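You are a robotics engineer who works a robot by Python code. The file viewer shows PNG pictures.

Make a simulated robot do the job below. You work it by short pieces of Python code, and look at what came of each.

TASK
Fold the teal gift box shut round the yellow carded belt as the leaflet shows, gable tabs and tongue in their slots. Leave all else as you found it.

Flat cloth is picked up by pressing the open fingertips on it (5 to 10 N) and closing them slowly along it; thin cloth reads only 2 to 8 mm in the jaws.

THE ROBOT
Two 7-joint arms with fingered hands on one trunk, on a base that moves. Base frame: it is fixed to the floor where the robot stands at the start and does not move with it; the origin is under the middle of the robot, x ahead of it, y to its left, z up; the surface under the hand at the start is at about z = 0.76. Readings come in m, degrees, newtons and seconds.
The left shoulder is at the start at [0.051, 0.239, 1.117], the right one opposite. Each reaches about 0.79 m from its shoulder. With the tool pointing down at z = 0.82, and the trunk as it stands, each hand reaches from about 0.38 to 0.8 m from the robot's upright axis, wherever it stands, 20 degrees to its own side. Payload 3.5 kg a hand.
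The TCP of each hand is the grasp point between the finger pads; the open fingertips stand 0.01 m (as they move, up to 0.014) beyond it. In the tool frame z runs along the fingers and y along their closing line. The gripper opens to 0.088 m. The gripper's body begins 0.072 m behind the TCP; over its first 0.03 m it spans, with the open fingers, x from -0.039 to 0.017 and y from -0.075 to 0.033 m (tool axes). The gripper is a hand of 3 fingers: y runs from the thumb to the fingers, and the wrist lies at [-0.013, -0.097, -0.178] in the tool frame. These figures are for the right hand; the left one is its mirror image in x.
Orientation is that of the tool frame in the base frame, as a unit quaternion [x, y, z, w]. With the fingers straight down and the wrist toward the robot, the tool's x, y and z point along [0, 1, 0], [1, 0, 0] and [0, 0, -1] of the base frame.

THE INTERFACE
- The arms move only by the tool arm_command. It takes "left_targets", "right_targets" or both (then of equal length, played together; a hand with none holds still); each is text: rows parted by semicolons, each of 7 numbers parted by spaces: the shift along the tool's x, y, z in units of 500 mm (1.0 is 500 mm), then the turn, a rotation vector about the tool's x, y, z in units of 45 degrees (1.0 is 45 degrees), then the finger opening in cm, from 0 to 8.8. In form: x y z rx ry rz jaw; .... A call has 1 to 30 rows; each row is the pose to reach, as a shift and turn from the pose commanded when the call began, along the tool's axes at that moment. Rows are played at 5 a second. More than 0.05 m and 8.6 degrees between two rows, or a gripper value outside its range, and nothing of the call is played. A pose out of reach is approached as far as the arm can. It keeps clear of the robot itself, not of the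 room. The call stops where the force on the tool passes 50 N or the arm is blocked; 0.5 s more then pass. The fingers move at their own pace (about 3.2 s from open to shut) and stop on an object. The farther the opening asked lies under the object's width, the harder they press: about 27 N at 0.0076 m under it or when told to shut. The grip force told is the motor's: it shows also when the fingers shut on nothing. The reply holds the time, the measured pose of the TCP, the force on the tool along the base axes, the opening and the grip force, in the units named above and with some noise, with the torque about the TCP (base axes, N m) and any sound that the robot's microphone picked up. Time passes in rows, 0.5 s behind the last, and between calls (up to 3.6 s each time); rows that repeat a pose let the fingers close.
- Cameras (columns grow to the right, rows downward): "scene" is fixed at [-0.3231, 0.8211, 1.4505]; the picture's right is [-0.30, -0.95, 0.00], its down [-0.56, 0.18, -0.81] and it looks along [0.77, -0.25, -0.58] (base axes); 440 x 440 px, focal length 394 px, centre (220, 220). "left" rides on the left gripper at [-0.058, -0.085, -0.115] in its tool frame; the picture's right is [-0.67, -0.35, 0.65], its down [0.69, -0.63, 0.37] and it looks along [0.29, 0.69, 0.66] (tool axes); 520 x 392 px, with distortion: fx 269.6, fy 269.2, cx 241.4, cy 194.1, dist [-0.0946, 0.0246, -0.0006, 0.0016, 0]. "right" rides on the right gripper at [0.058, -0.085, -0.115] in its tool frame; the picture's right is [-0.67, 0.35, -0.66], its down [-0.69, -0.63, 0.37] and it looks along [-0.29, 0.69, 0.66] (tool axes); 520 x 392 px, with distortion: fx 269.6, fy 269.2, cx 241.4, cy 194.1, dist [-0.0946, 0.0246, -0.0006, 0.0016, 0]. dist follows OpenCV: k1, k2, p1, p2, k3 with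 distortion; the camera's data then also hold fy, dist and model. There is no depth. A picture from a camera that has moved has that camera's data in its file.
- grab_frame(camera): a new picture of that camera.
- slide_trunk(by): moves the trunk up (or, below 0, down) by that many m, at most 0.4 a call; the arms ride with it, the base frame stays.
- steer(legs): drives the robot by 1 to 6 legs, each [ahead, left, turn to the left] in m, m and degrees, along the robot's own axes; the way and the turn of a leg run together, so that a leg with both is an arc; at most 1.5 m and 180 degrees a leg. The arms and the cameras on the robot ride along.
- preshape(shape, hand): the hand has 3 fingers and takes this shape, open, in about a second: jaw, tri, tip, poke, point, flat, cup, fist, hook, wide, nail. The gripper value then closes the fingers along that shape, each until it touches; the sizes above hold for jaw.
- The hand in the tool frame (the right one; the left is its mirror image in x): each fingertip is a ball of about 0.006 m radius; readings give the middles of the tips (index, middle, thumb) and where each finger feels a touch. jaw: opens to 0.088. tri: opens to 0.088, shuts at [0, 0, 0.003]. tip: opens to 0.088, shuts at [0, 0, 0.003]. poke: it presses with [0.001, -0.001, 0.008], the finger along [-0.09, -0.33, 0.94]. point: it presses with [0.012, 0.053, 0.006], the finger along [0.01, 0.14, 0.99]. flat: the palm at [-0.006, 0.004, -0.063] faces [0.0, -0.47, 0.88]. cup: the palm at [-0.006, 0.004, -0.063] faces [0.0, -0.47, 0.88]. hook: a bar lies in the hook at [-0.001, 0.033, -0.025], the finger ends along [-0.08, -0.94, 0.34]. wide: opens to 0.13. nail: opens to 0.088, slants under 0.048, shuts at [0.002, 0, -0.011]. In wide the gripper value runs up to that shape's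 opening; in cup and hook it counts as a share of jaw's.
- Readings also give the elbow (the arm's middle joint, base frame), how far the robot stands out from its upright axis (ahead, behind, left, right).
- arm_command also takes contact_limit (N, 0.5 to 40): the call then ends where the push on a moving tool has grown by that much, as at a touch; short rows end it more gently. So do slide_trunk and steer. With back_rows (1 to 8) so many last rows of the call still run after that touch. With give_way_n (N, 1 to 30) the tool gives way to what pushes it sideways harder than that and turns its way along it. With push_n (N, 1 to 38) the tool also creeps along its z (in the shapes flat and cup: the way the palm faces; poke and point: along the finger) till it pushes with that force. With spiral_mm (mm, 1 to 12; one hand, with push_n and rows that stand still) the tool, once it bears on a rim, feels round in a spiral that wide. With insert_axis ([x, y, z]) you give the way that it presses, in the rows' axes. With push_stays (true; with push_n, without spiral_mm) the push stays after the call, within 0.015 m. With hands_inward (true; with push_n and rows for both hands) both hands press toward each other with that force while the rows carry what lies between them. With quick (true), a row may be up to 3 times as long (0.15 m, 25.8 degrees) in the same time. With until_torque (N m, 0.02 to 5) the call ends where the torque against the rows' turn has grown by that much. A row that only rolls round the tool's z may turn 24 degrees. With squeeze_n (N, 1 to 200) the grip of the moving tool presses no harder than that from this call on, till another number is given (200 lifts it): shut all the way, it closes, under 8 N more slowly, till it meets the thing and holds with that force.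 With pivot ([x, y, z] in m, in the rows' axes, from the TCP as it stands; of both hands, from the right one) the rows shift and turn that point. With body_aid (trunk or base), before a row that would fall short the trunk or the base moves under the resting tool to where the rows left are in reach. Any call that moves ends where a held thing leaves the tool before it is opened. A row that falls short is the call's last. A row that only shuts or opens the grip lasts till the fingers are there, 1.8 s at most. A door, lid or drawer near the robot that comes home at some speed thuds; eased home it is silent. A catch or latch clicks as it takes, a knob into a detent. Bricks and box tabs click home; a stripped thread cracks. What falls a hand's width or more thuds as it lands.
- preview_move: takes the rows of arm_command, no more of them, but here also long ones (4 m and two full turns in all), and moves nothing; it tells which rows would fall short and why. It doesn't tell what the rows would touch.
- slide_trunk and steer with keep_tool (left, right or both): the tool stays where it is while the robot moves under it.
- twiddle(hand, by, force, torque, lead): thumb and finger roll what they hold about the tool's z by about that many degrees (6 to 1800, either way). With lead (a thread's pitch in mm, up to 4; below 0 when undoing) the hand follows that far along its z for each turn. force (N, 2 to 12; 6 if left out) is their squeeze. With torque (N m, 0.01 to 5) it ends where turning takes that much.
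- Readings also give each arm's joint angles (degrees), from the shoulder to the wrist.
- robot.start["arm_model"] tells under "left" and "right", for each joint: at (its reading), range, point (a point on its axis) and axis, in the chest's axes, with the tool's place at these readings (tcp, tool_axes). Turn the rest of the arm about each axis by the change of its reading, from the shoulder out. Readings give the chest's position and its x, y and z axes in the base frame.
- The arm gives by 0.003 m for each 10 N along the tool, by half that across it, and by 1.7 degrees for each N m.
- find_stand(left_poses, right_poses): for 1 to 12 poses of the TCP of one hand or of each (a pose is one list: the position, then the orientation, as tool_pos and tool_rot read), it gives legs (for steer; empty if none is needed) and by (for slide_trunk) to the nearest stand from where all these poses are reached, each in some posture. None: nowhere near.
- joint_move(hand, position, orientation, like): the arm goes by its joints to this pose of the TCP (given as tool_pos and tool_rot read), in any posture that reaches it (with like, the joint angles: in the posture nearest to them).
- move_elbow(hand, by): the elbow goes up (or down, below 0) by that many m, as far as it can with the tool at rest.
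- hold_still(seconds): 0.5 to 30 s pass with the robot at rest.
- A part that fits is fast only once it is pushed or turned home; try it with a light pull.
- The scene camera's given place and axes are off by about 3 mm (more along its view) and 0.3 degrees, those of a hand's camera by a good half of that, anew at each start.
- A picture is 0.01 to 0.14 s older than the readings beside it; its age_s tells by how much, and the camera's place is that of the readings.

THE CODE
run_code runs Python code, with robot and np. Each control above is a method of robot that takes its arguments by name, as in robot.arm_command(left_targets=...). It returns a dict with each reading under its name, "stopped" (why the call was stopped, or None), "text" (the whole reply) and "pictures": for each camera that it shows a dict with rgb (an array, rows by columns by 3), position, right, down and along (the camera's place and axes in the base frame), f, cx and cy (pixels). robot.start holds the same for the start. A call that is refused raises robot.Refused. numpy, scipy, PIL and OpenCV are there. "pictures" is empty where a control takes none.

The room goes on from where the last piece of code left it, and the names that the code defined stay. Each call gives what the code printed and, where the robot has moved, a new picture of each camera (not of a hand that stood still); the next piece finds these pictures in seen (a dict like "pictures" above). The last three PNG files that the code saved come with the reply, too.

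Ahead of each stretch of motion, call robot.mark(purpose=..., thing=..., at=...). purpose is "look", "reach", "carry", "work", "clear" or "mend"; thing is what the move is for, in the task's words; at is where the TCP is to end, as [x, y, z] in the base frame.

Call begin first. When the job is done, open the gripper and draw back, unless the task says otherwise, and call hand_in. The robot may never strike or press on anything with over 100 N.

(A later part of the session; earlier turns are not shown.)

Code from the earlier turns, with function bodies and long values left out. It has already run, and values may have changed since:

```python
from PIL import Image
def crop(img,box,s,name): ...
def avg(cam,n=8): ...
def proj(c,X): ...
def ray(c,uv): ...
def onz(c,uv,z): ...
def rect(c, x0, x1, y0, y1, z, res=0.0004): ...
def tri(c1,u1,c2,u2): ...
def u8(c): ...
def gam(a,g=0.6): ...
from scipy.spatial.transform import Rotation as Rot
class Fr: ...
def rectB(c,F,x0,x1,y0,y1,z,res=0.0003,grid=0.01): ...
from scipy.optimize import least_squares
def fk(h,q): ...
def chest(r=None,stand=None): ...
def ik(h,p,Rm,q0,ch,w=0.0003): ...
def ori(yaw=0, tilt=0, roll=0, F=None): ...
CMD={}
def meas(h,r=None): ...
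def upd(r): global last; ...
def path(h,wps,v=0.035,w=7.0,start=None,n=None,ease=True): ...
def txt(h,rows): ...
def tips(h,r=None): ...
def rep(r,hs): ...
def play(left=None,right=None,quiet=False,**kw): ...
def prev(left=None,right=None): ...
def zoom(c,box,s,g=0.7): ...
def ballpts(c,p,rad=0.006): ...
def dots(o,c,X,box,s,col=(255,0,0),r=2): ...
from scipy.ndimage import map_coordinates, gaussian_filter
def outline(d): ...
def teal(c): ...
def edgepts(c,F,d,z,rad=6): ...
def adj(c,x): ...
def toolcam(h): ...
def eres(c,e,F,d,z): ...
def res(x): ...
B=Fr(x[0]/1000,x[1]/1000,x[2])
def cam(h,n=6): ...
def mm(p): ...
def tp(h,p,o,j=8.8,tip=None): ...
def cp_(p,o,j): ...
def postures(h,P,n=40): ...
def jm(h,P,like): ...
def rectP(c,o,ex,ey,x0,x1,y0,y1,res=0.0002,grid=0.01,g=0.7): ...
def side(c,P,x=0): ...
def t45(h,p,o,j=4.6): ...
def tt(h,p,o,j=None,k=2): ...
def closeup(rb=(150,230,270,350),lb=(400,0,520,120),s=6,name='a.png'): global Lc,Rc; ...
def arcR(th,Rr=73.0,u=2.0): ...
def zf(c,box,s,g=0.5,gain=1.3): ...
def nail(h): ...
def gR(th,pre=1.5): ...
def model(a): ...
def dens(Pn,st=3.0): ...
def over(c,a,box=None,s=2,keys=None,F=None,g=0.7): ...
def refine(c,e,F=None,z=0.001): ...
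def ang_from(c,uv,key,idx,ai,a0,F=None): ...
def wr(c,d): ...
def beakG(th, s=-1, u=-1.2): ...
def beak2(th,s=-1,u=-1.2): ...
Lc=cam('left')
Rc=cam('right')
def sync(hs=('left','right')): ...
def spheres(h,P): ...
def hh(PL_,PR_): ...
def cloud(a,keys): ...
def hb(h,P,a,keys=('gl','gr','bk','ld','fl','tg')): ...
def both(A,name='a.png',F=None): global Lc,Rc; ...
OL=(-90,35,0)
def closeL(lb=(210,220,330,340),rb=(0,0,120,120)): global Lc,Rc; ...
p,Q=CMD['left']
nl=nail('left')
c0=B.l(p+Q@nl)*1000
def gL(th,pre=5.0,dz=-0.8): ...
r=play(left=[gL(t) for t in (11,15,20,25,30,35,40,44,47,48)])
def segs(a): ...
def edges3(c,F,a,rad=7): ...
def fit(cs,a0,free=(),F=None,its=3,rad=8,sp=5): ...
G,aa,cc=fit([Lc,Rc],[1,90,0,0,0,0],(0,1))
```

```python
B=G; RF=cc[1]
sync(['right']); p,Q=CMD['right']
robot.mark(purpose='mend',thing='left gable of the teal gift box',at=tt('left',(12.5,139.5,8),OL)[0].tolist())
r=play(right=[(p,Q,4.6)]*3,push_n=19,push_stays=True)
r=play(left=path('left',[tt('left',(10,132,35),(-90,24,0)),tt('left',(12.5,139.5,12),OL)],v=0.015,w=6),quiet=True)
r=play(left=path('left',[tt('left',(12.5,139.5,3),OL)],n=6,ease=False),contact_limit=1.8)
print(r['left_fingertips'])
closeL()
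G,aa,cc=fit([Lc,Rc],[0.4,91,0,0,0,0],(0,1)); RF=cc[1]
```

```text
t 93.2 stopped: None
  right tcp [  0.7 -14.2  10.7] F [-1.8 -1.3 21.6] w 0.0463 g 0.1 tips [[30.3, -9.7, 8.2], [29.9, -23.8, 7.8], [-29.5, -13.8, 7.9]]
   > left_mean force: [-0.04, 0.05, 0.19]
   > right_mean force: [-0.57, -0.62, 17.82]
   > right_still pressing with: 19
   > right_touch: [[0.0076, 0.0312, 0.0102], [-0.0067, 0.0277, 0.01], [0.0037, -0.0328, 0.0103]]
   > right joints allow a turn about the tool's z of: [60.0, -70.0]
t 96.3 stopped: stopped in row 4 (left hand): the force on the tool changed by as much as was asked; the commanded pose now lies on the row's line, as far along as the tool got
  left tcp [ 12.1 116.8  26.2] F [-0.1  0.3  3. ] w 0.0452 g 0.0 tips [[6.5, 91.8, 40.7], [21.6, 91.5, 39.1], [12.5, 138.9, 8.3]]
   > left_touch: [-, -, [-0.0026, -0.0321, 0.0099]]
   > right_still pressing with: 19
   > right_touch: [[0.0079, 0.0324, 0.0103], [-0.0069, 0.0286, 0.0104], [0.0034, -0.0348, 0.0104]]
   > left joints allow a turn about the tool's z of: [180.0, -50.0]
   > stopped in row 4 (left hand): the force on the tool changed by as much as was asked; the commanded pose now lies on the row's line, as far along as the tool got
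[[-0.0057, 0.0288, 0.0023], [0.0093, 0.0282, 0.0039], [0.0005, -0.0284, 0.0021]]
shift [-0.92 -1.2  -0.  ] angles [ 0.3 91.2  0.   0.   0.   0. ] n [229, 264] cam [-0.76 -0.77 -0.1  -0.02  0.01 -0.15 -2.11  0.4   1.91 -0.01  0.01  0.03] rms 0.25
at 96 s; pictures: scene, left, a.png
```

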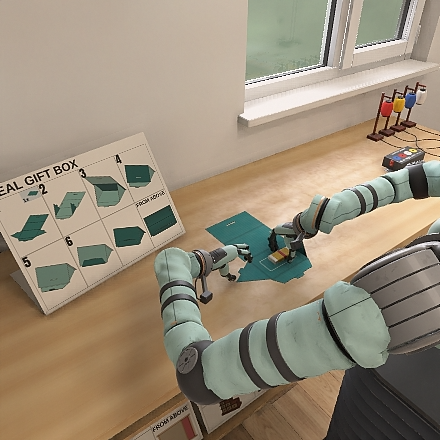

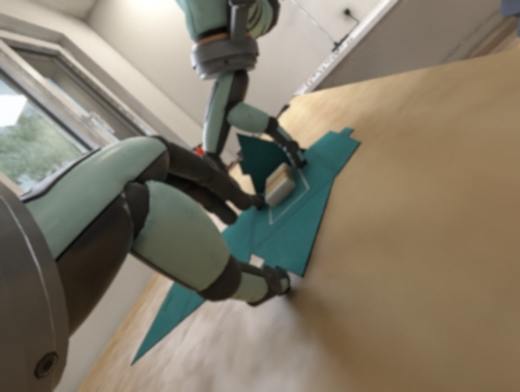

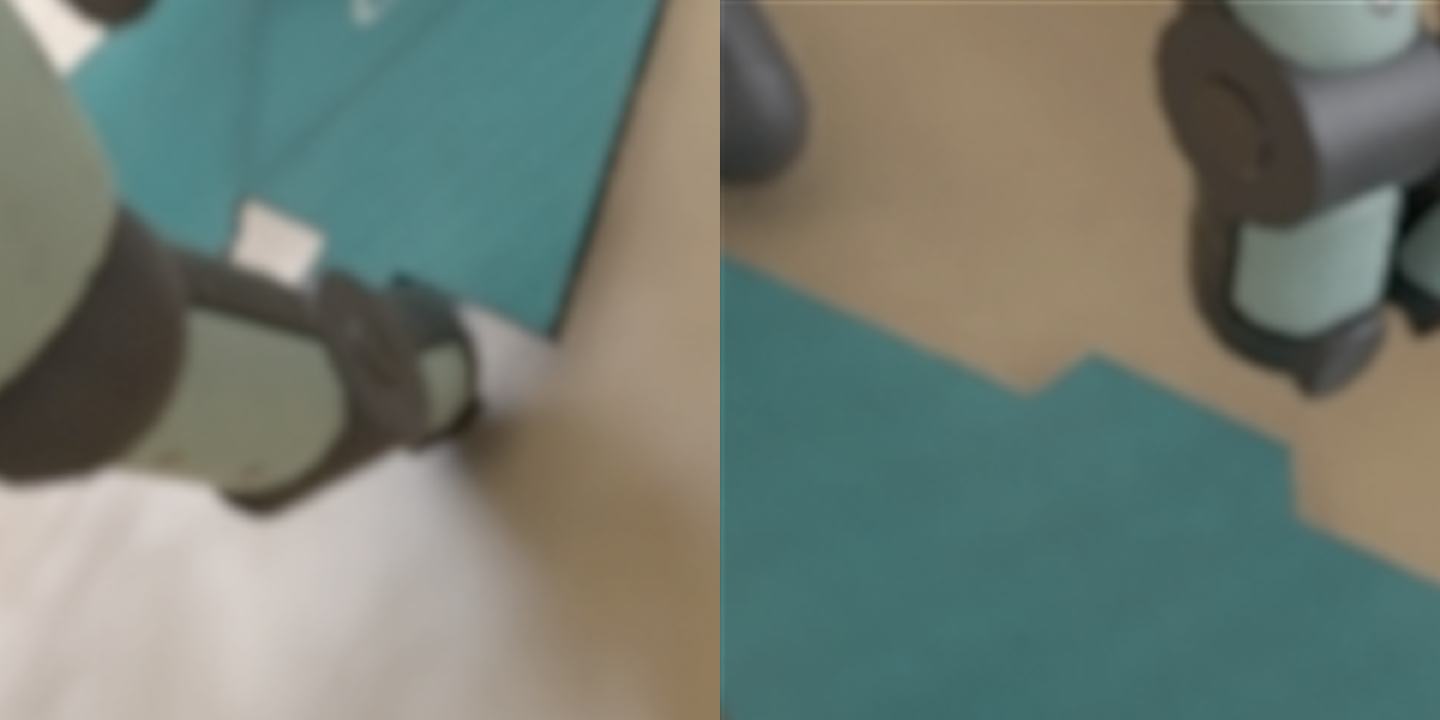

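```python
p,Q=CMD['left']; nl=nail('left'); c0=B.l(p+Q@nl)*1000; print(c0)
zc=min(c0[2],0.2)
def gL(th,pre):
    t=np.radians(th); u=3.2-0.866*pre; Rr=(132.5-0.5*pre)-64.5
    return tp('left',(u,64.5+Rr*np.cos(t),zc+min(th,2)*0.4+Rr*np.sin(t)),(-90,35-0.6*th,0),4.6,nl)
rows=[gL(0,x) for x in (-4,-1.5,0.5,2,3.2)]+[gL(t,3.2+t/45) for t in (1.5,5,11,18,26,34,41,46,49,50)]
robot.mark(purpose='work',thing='left gable of the teal gift box',at=rows[-1][0].tolist())
r=play(left=rows)
print(r['left_fingertips'])
both([48,90,0,0,0,0])
```

```text
[  9.4526 137.0398  -0.2031]
t 99.8 stopped: None
  left tcp [ 2.4 79.1 64.8] F [1.6 3.  3.4] w 0.048 g 0.1 tips [[-3.4, 50.3, 65.1], [11.6, 50.6, 63.5], [3.0, 108.9, 59.0]]
   > left_touch: [-, -, [-0.0031, -0.0343, 0.0083]]
   > right_still pressing with: 19
   > right_touch: [[0.0076, 0.0313, 0.0103], [-0.0071, 0.0288, 0.009], [0.0022, -0.0331, 0.0093]]
   > left joints allow a turn about the tool's z of: [200.0, -80.0]
[[-0.0057, 0.0288, 0.0023], [0.0093, 0.0282, 0.0039], [0.0004, -0.0302, 0.0031]]
at 100 s; pictures: scene, left, l.png, r.png
```

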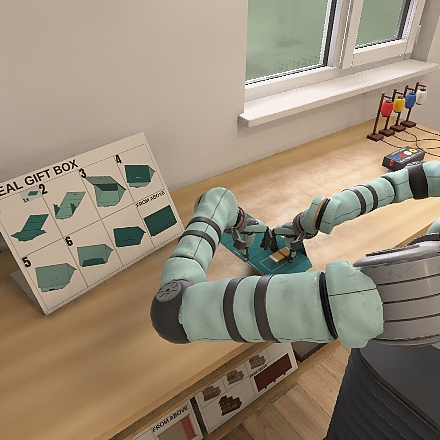

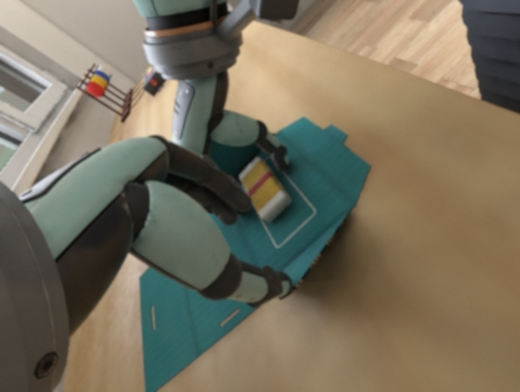

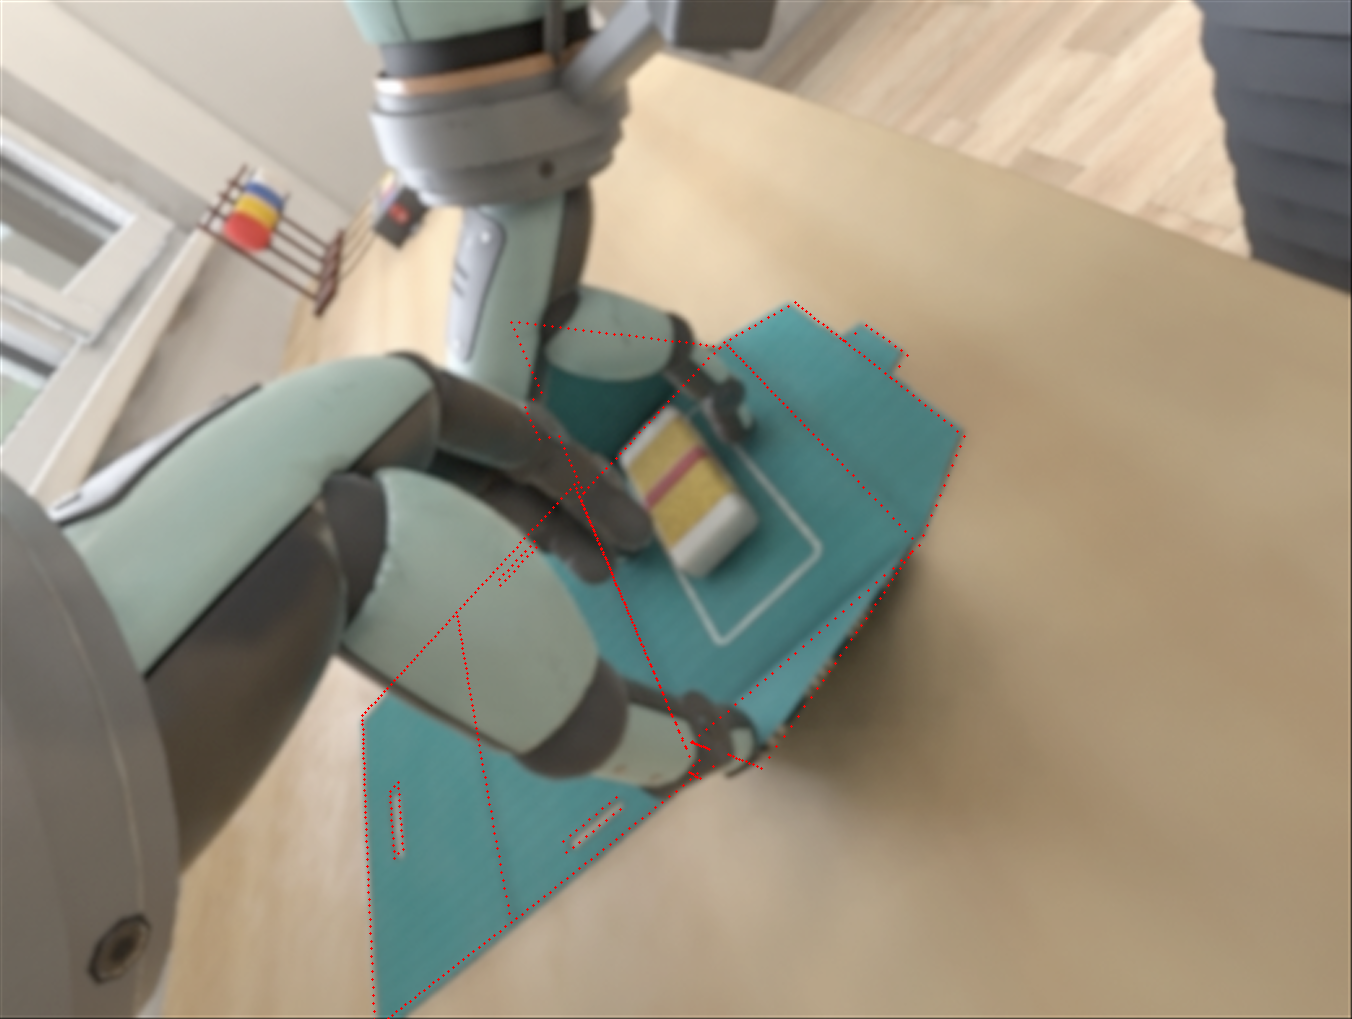

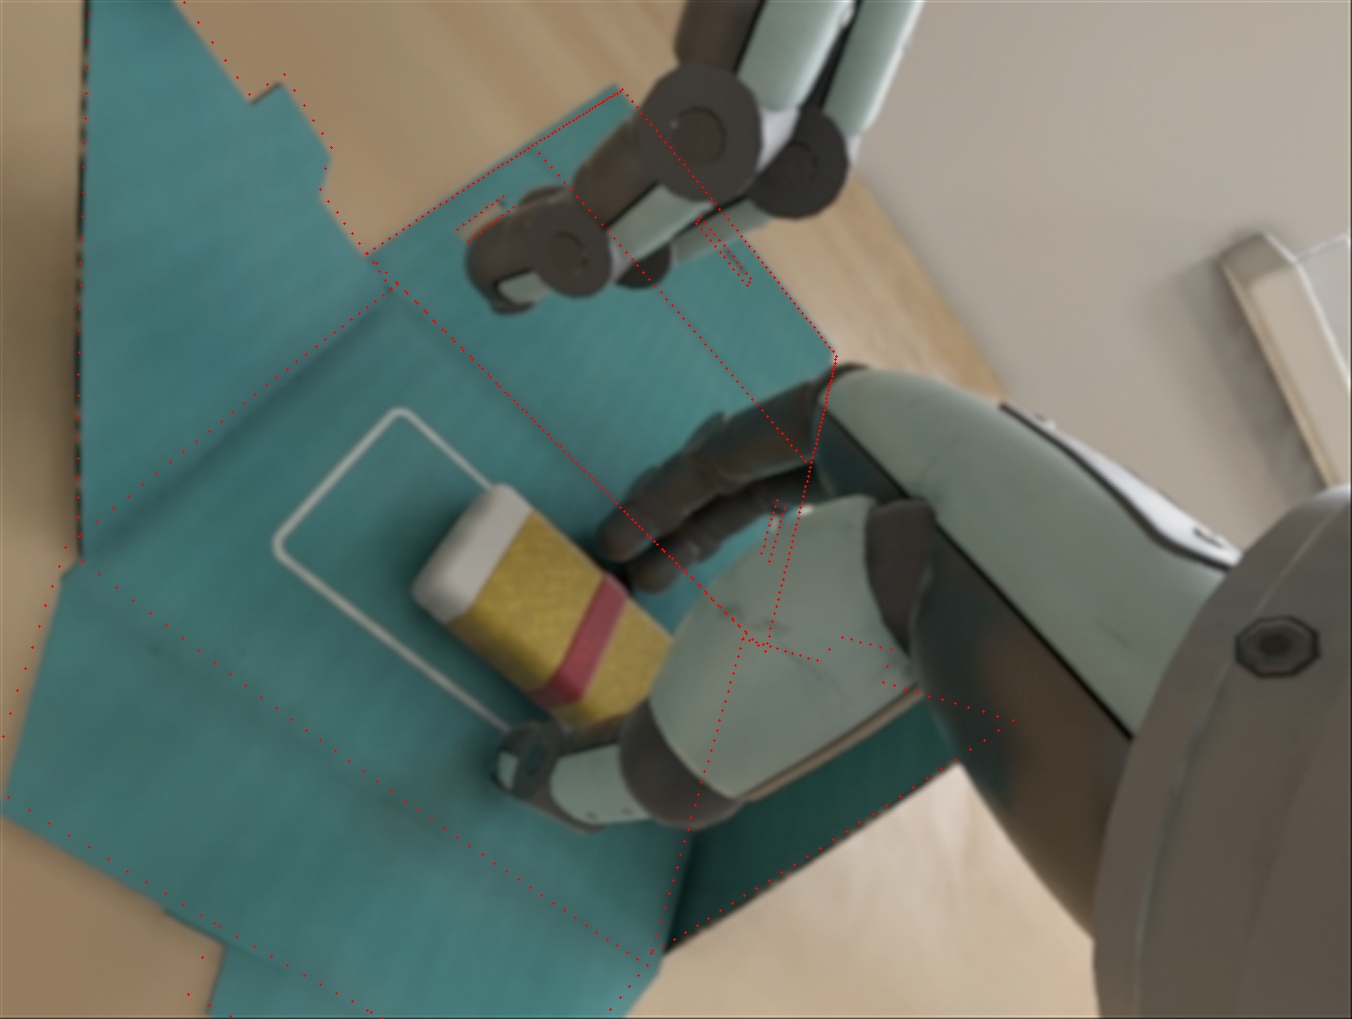

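```python
OL=(-90,40,0)
rows=path('left',[tt('left',(9,114,65),(-90,7,0)),tt('left',(9,136,71),(-90,23,0),3.2),cp_((0,152,66),OL,0.0),cp_((-2.5,154,40),OL,0),cp_((-2.5,149,18),OL,0)],v=0.012,w=5)
robot.mark(purpose='reach',thing='left gable of the teal gift box',at=rows[-1][0].tolist())
r=play(left=rows,squeeze_n=10)
print(r['left_fingertips'],r['left_joint angles'])
def look(a,free=(),**k):
    global Lc,Rc,G,aa,cc
    Lc=cam('left'); Rc=cam('right')
    G,aa,cc=fit([Lc,Rc],a,free,**k)
    Image.fromarray(over(cc[0],aa,None,2.6,F=G)).save('l.png'); Image.fromarray(over(cc[1],aa,None,2.6,F=G)).save('r.png')
look([19,91,0,0,0,0],(0,1),its=5,rad=12)
```

```text
t 103.3 stopped: None
  left tcp [ -3.1 149.3  20.2] F [-0.1 -0.3 -0.3] w 0.0 g 3.4 tips [[-8.6, 146.4, 18.5], [5.4, 146.6, 19.0], [-3.6, 151.6, 15.9]]
   > right_still pressing with: 19
   > right_touch: [[0.008, 0.0317, 0.0095], [-0.0066, 0.0294, 0.0097], [0.0027, -0.033, 0.0093]]
   > left joints allow a turn about the tool's z of: [180.0, -60.0]
[[-0.0055, 0.0011, 0.0032], [0.0085, 0.0012, 0.0026], [-0.0005, -0.0046, 0.0018]] [34.1, 40.0, -24.6, 73.0, 149.2, -85.8, -67.8]
shift [-2.06 -1.19  1.16] angles [20.9 91.2  0.   0.   0.   0. ] n [156, 263] cam [-0.42 -0.71 -0.22  0.02 -0.03 -0.18 -0.38  0.16  0.99  0.05  0.04  0.08] rms 0.24
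at 103 s; pictures: scene, left, l.png, r.png
```

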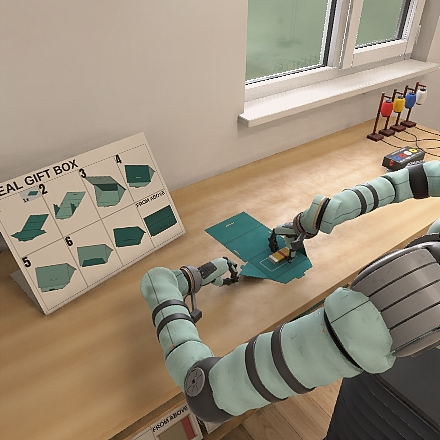

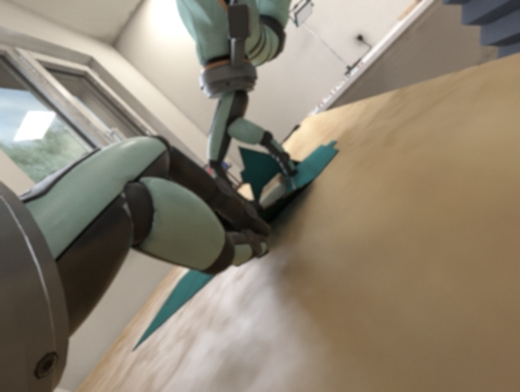

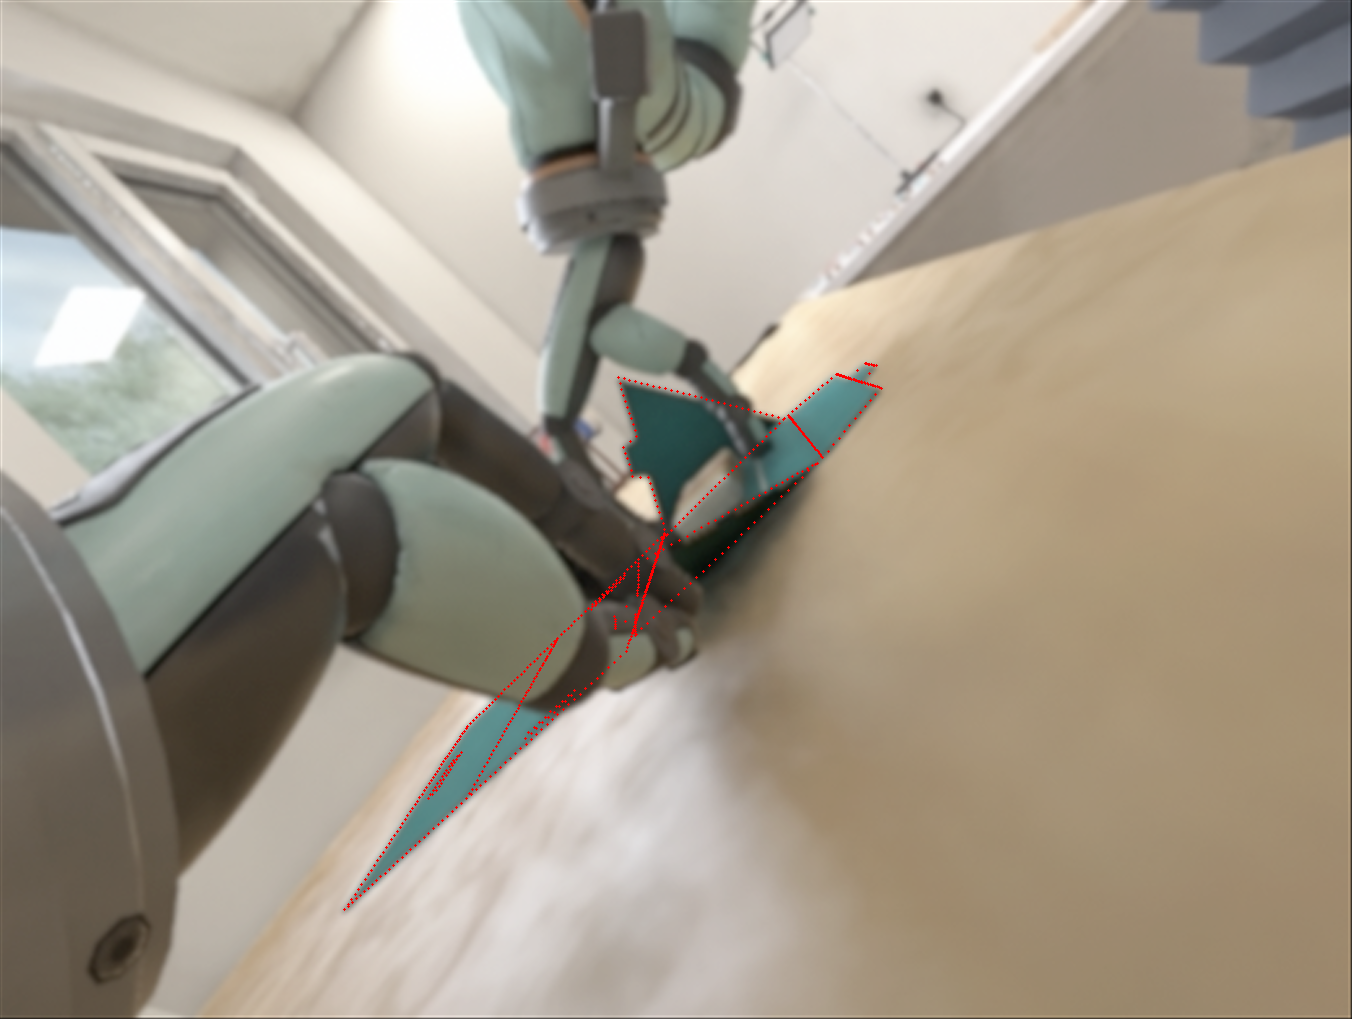

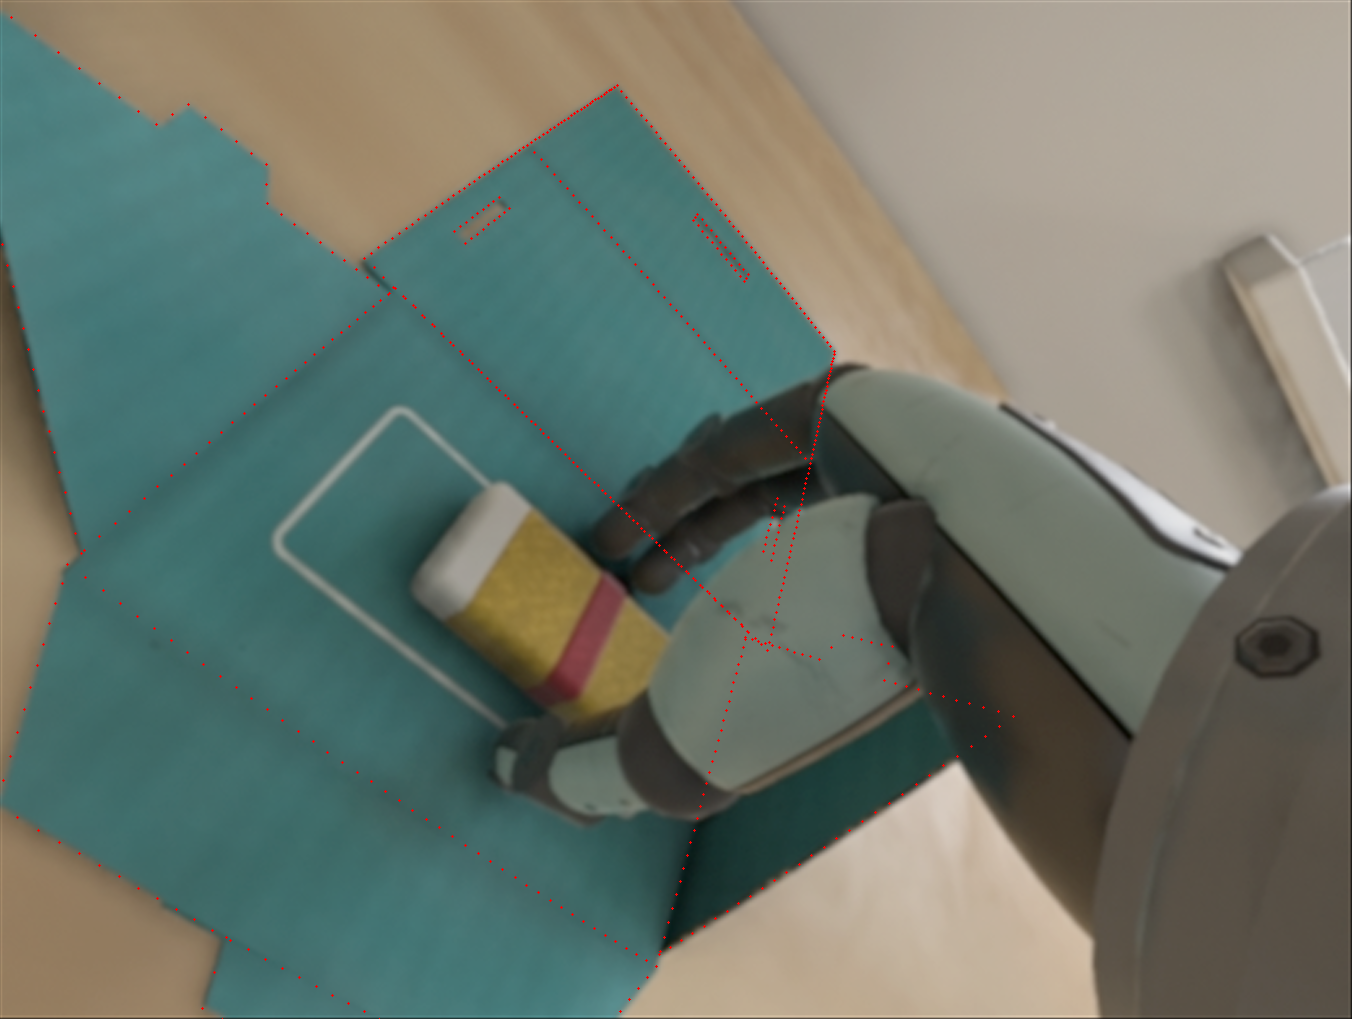

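```python
B=G; RF=cc[1]
rows=path('left',[beakG(t,1,-1.5) for t in (20,25,30,40,50,60,70,80,90)],v=0.005)
robot.mark(purpose='work',thing='left gable of the teal gift box',at=beak2(161,1)[0].tolist())
r=play(left=rows,contact_limit=7)
if not r['stopped']:
    r=play(left=path('left',[beak2(t,1) for t in (105,120,135,150)],v=0.01),quiet=True)
    rows=path('left',[beak2(t,1) for t in (157,162)],n=4)
    r=play(left=rows+[rows[-1]]*8,contact_limit=4)
Lc=cam('left'); Rc=cam('right')
A=[159,90,0,0,0,0]
Image.fromarray(over(wr(RF,Rc),A,(0,80,300,380),4)).save('b.png')
```

```text
t 108.0 stopped: None
  left tcp [-2.1 76.  61.8] F [0.  1.2 0.4] w 0.0 g 2.8 tips [[-7.6, 72.8, 60.6], [7.4, 72.7, 60.6], [-2.6, 77.5, 57.1]]
   > right_still pressing with: 19
   > right_touch: [[0.0079, 0.0306, 0.0101], [-0.0078, 0.0286, 0.0097], [0.0027, -0.0333, 0.0087]]
   > left joints allow a turn about the tool's z of: [180.0, -50.0]
t 112.7 stopped: None
  left tcp [-2.7 29.8 26.8] F [0.7 0.1 0.7] w 0.0 g 2.9 tips [[-8.2, 26.8, 25.3], [6.8, 26.7, 25.2], [-1.9, 32.1, 21.6]]
   > left_mean force: [-0.04, 0.16, 0.17]
   > right_mean force: [-1.08, -1.06, 18.61]
   > right_still pressing with: 19
   > right_touch: [[0.0075, 0.0313, 0.0098], [-0.0079, 0.0288, 0.0094], [0.003, -0.0334, 0.0101]]
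   > left joints allow a turn about the tool's z of: [180.0, -40.0]
at 113 s; pictures: scene, left, b.png
```

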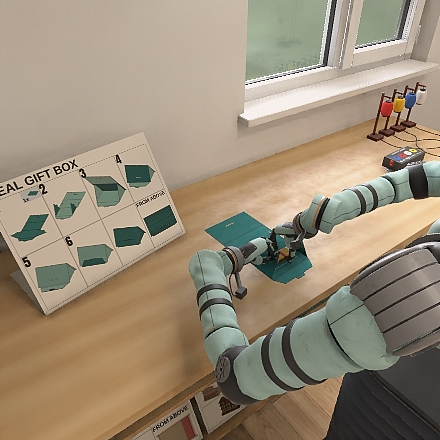

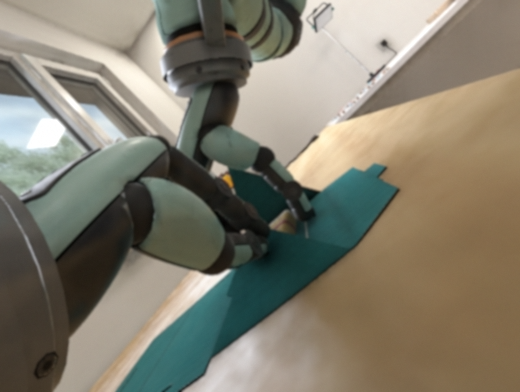

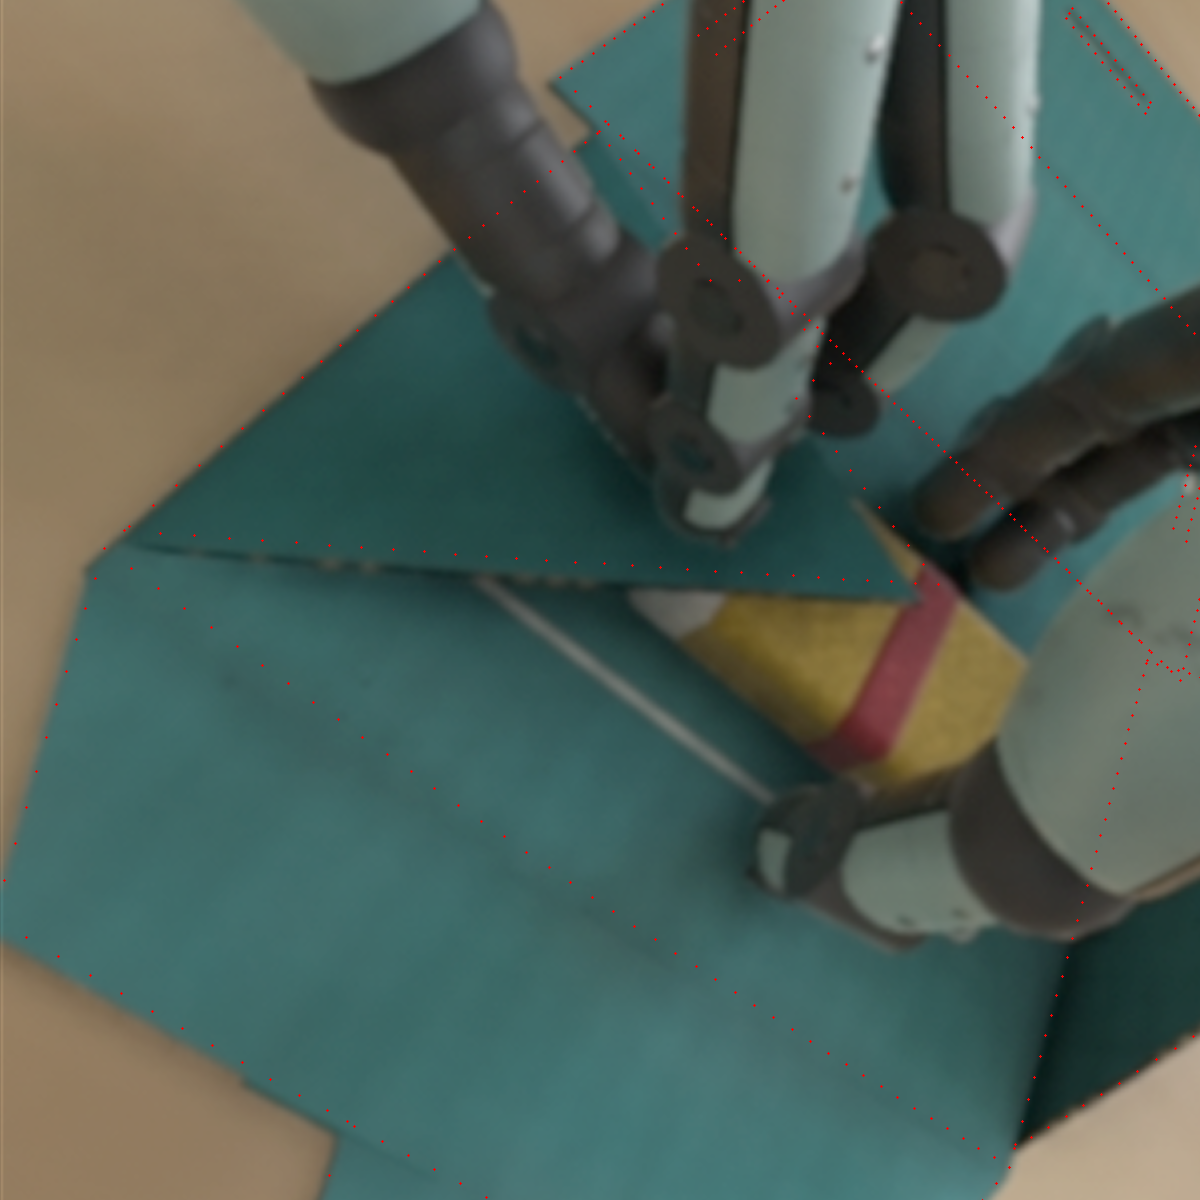

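```python
rows=path('left',[beak2(t,1) for t in (140,120,100,85,72)],v=0.012)
robot.mark(purpose='clear',thing='left gable of the teal gift box',at=rows[-1][0].tolist())
r=play(left=rows)
look([87,91,0,0,0,0],(0,1),its=5,rad=12)
Image.fromarray(over(cc[1],aa,(10,0,260,250),5,F=G)).save('r.png')
```

```text
t 115.0 stopped: None
  left tcp [-2.1 92.1 56.4] F [-0.6  0.4  0.3] w 0.0 g 3.3 tips [[-7.6, 89.0, 55.1], [7.4, 88.9, 55.1], [-1.3, 94.0, 51.0]]
   > right_still pressing with: 19
   > right_touch: [[0.008, 0.0293, 0.0089], [-0.0075, 0.0289, 0.01], [0.0029, -0.0333, 0.0095]]
   > left joints allow a turn about the tool's z of: [180.0, -50.0]
shift [0.18 0.81 0.2 ] angles [88.6 91.2  0.   0.   0.   0. ] n [177, 249] cam [-0.28 -0.58  0.5  -0.03 -0.01 -0.11 -2.34  0.09  0.65 -0.02 -0.03  0.04] rms 0.29
at 115 s; pictures: scene, left, l.png, r.png
```

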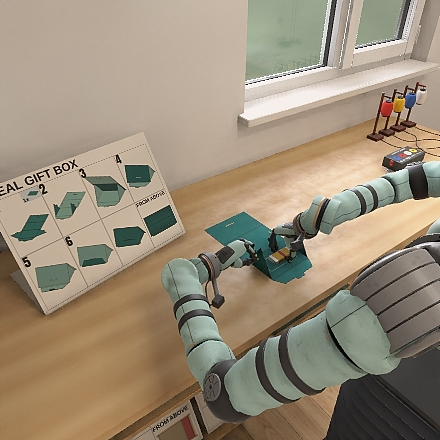

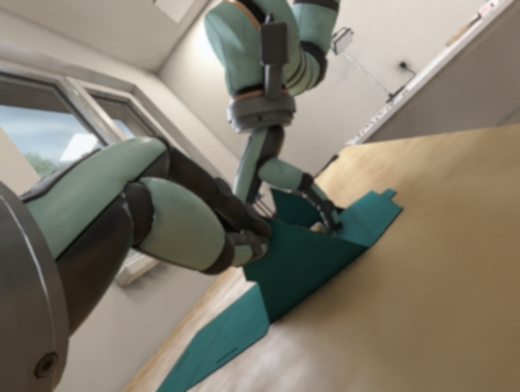

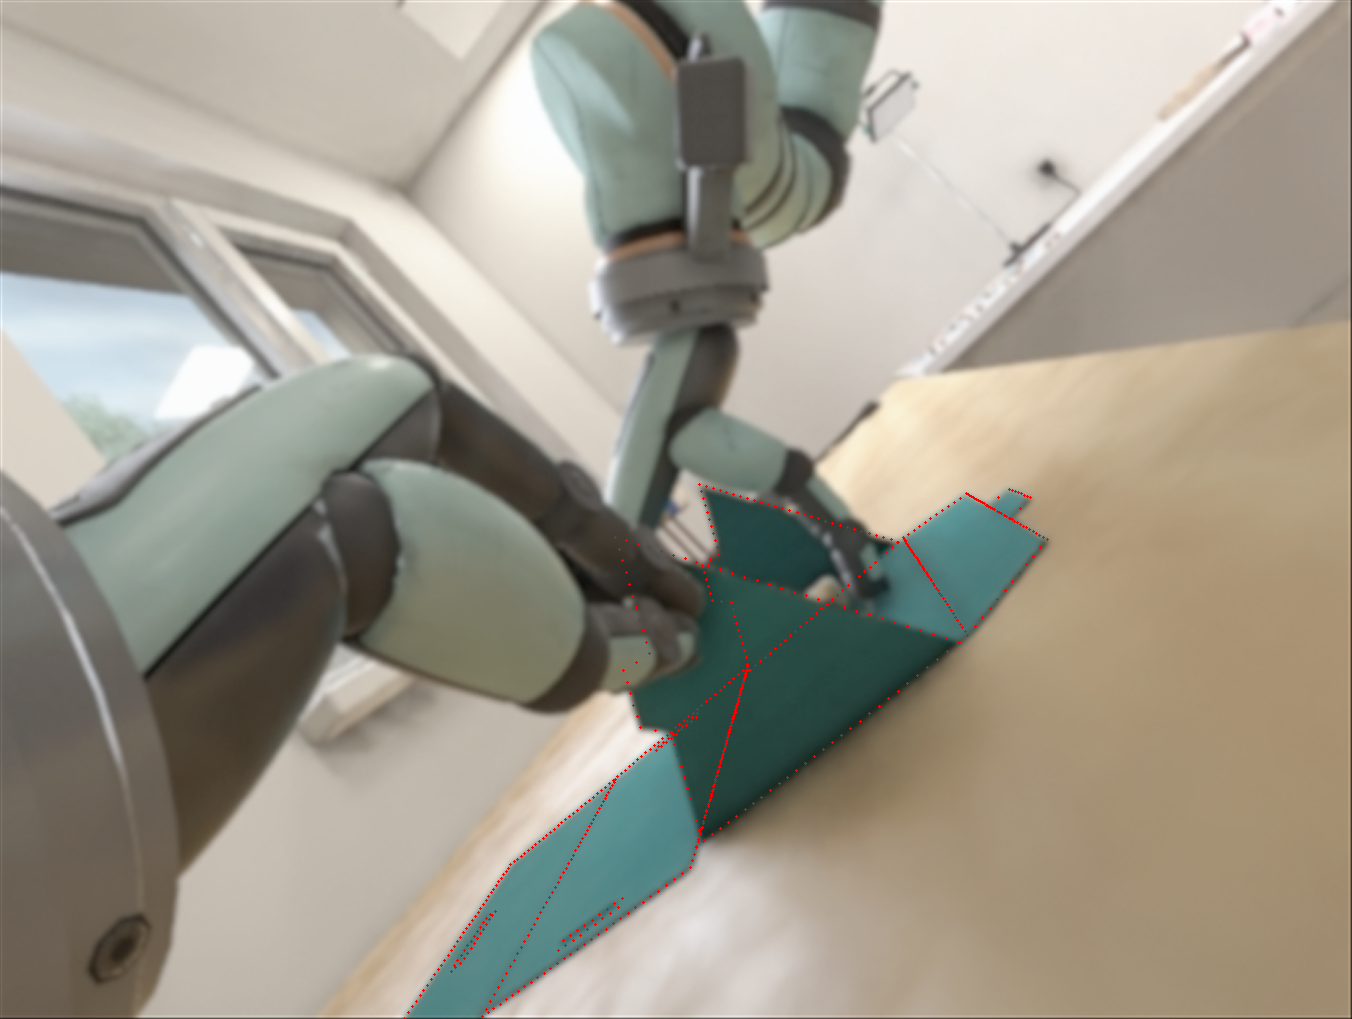

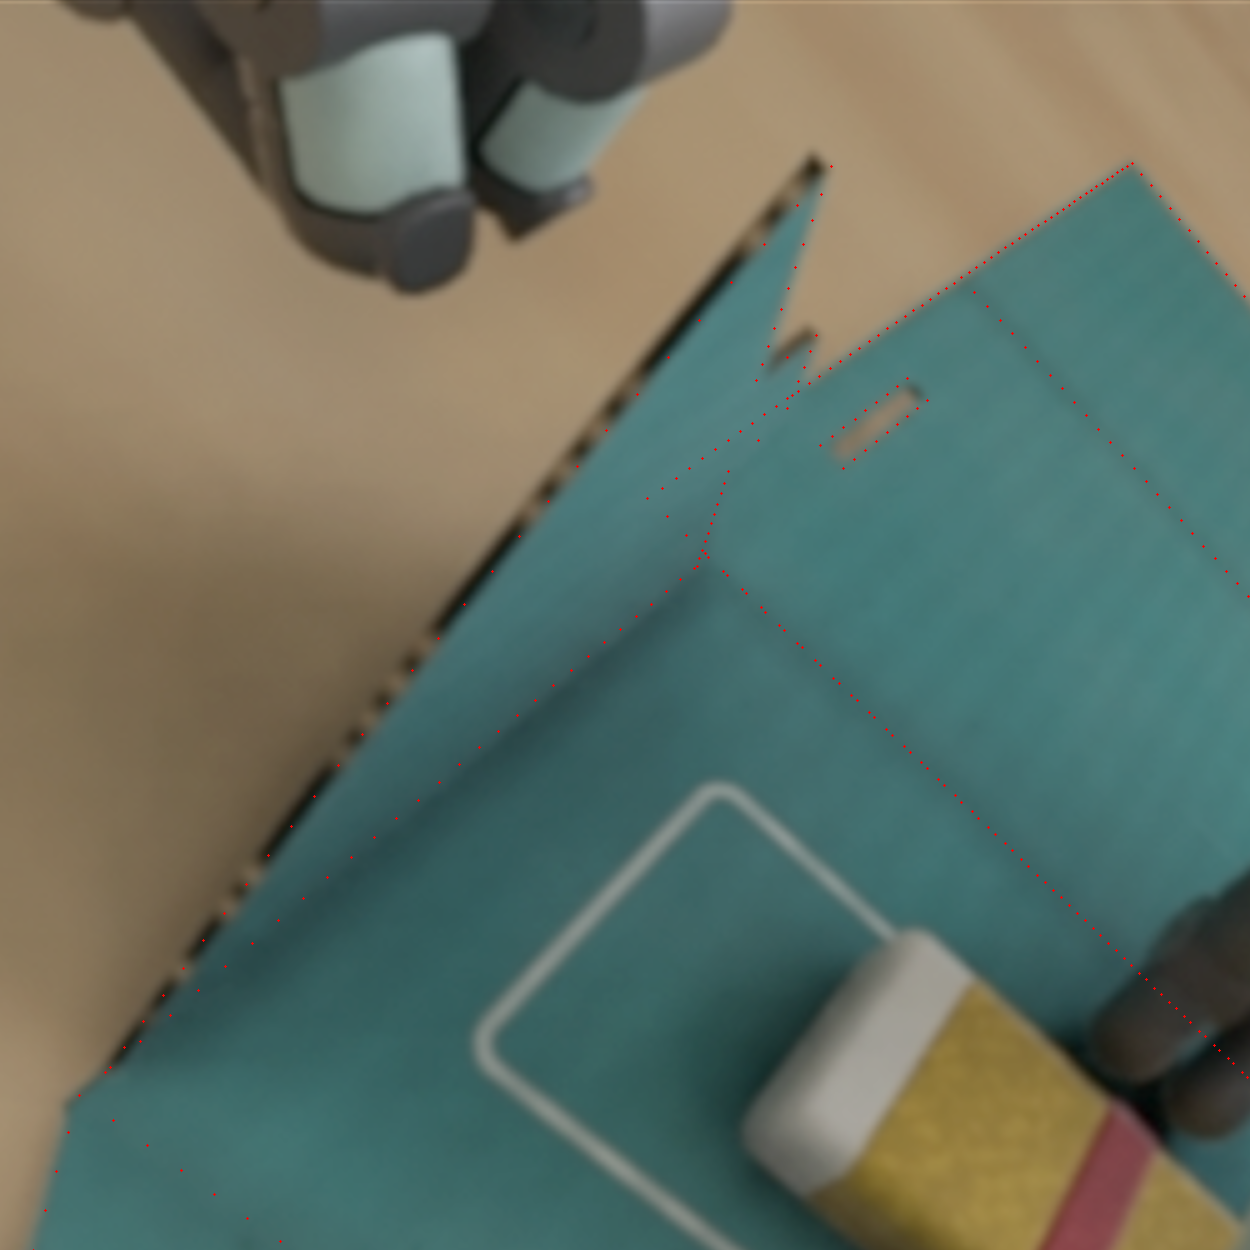

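```python
robot.mark(purpose='work',thing='left gable of the teal gift box',at=beak2(162,1)[0].tolist())
rows=path('left',[beak2(t,1) for t in (90,105,120,135,150,162)],v=0.011)
rows+=[rows[-1]]*3
rows+=path('left',[beak2(t,1) for t in (140,120,100,85,74)],v=0.012,start=rows[-1])
r=play(left=rows)
look([90,91,0,0,0,0],(0,1),its=5,rad=12)
Image.fromarray(over(cc[1],aa,(10,0,260,250),5,F=G)).save('r.png')
```

```text
t 119.9 stopped: None
  left tcp [-2.2 91.8 56.3] F [ 0.1 -1.  -0.6] w 0.0 g 3.4 tips [[-7.7, 88.7, 55.1], [7.3, 88.5, 55.0], [-1.2, 93.4, 51.1]]
   > right_still pressing with: 19
   > right_touch: [[0.0091, 0.0323, 0.0106], [-0.0072, 0.0282, 0.0094], [0.0037, -0.034, 0.0103]]
   > left joints allow a turn about the tool's z of: [180.0, -50.0]
shift [0.23 1.41 0.18] angles [90.8 91.2  0.   0.   0.   0. ] n [169, 247] cam [-0.2   0.2   0.74 -0.11  0.01 -0.05 -1.66  0.24 -0.03 -0.04 -0.06  0.02] rms 0.29
at 120 s; pictures: scene, l.png, r.png
```

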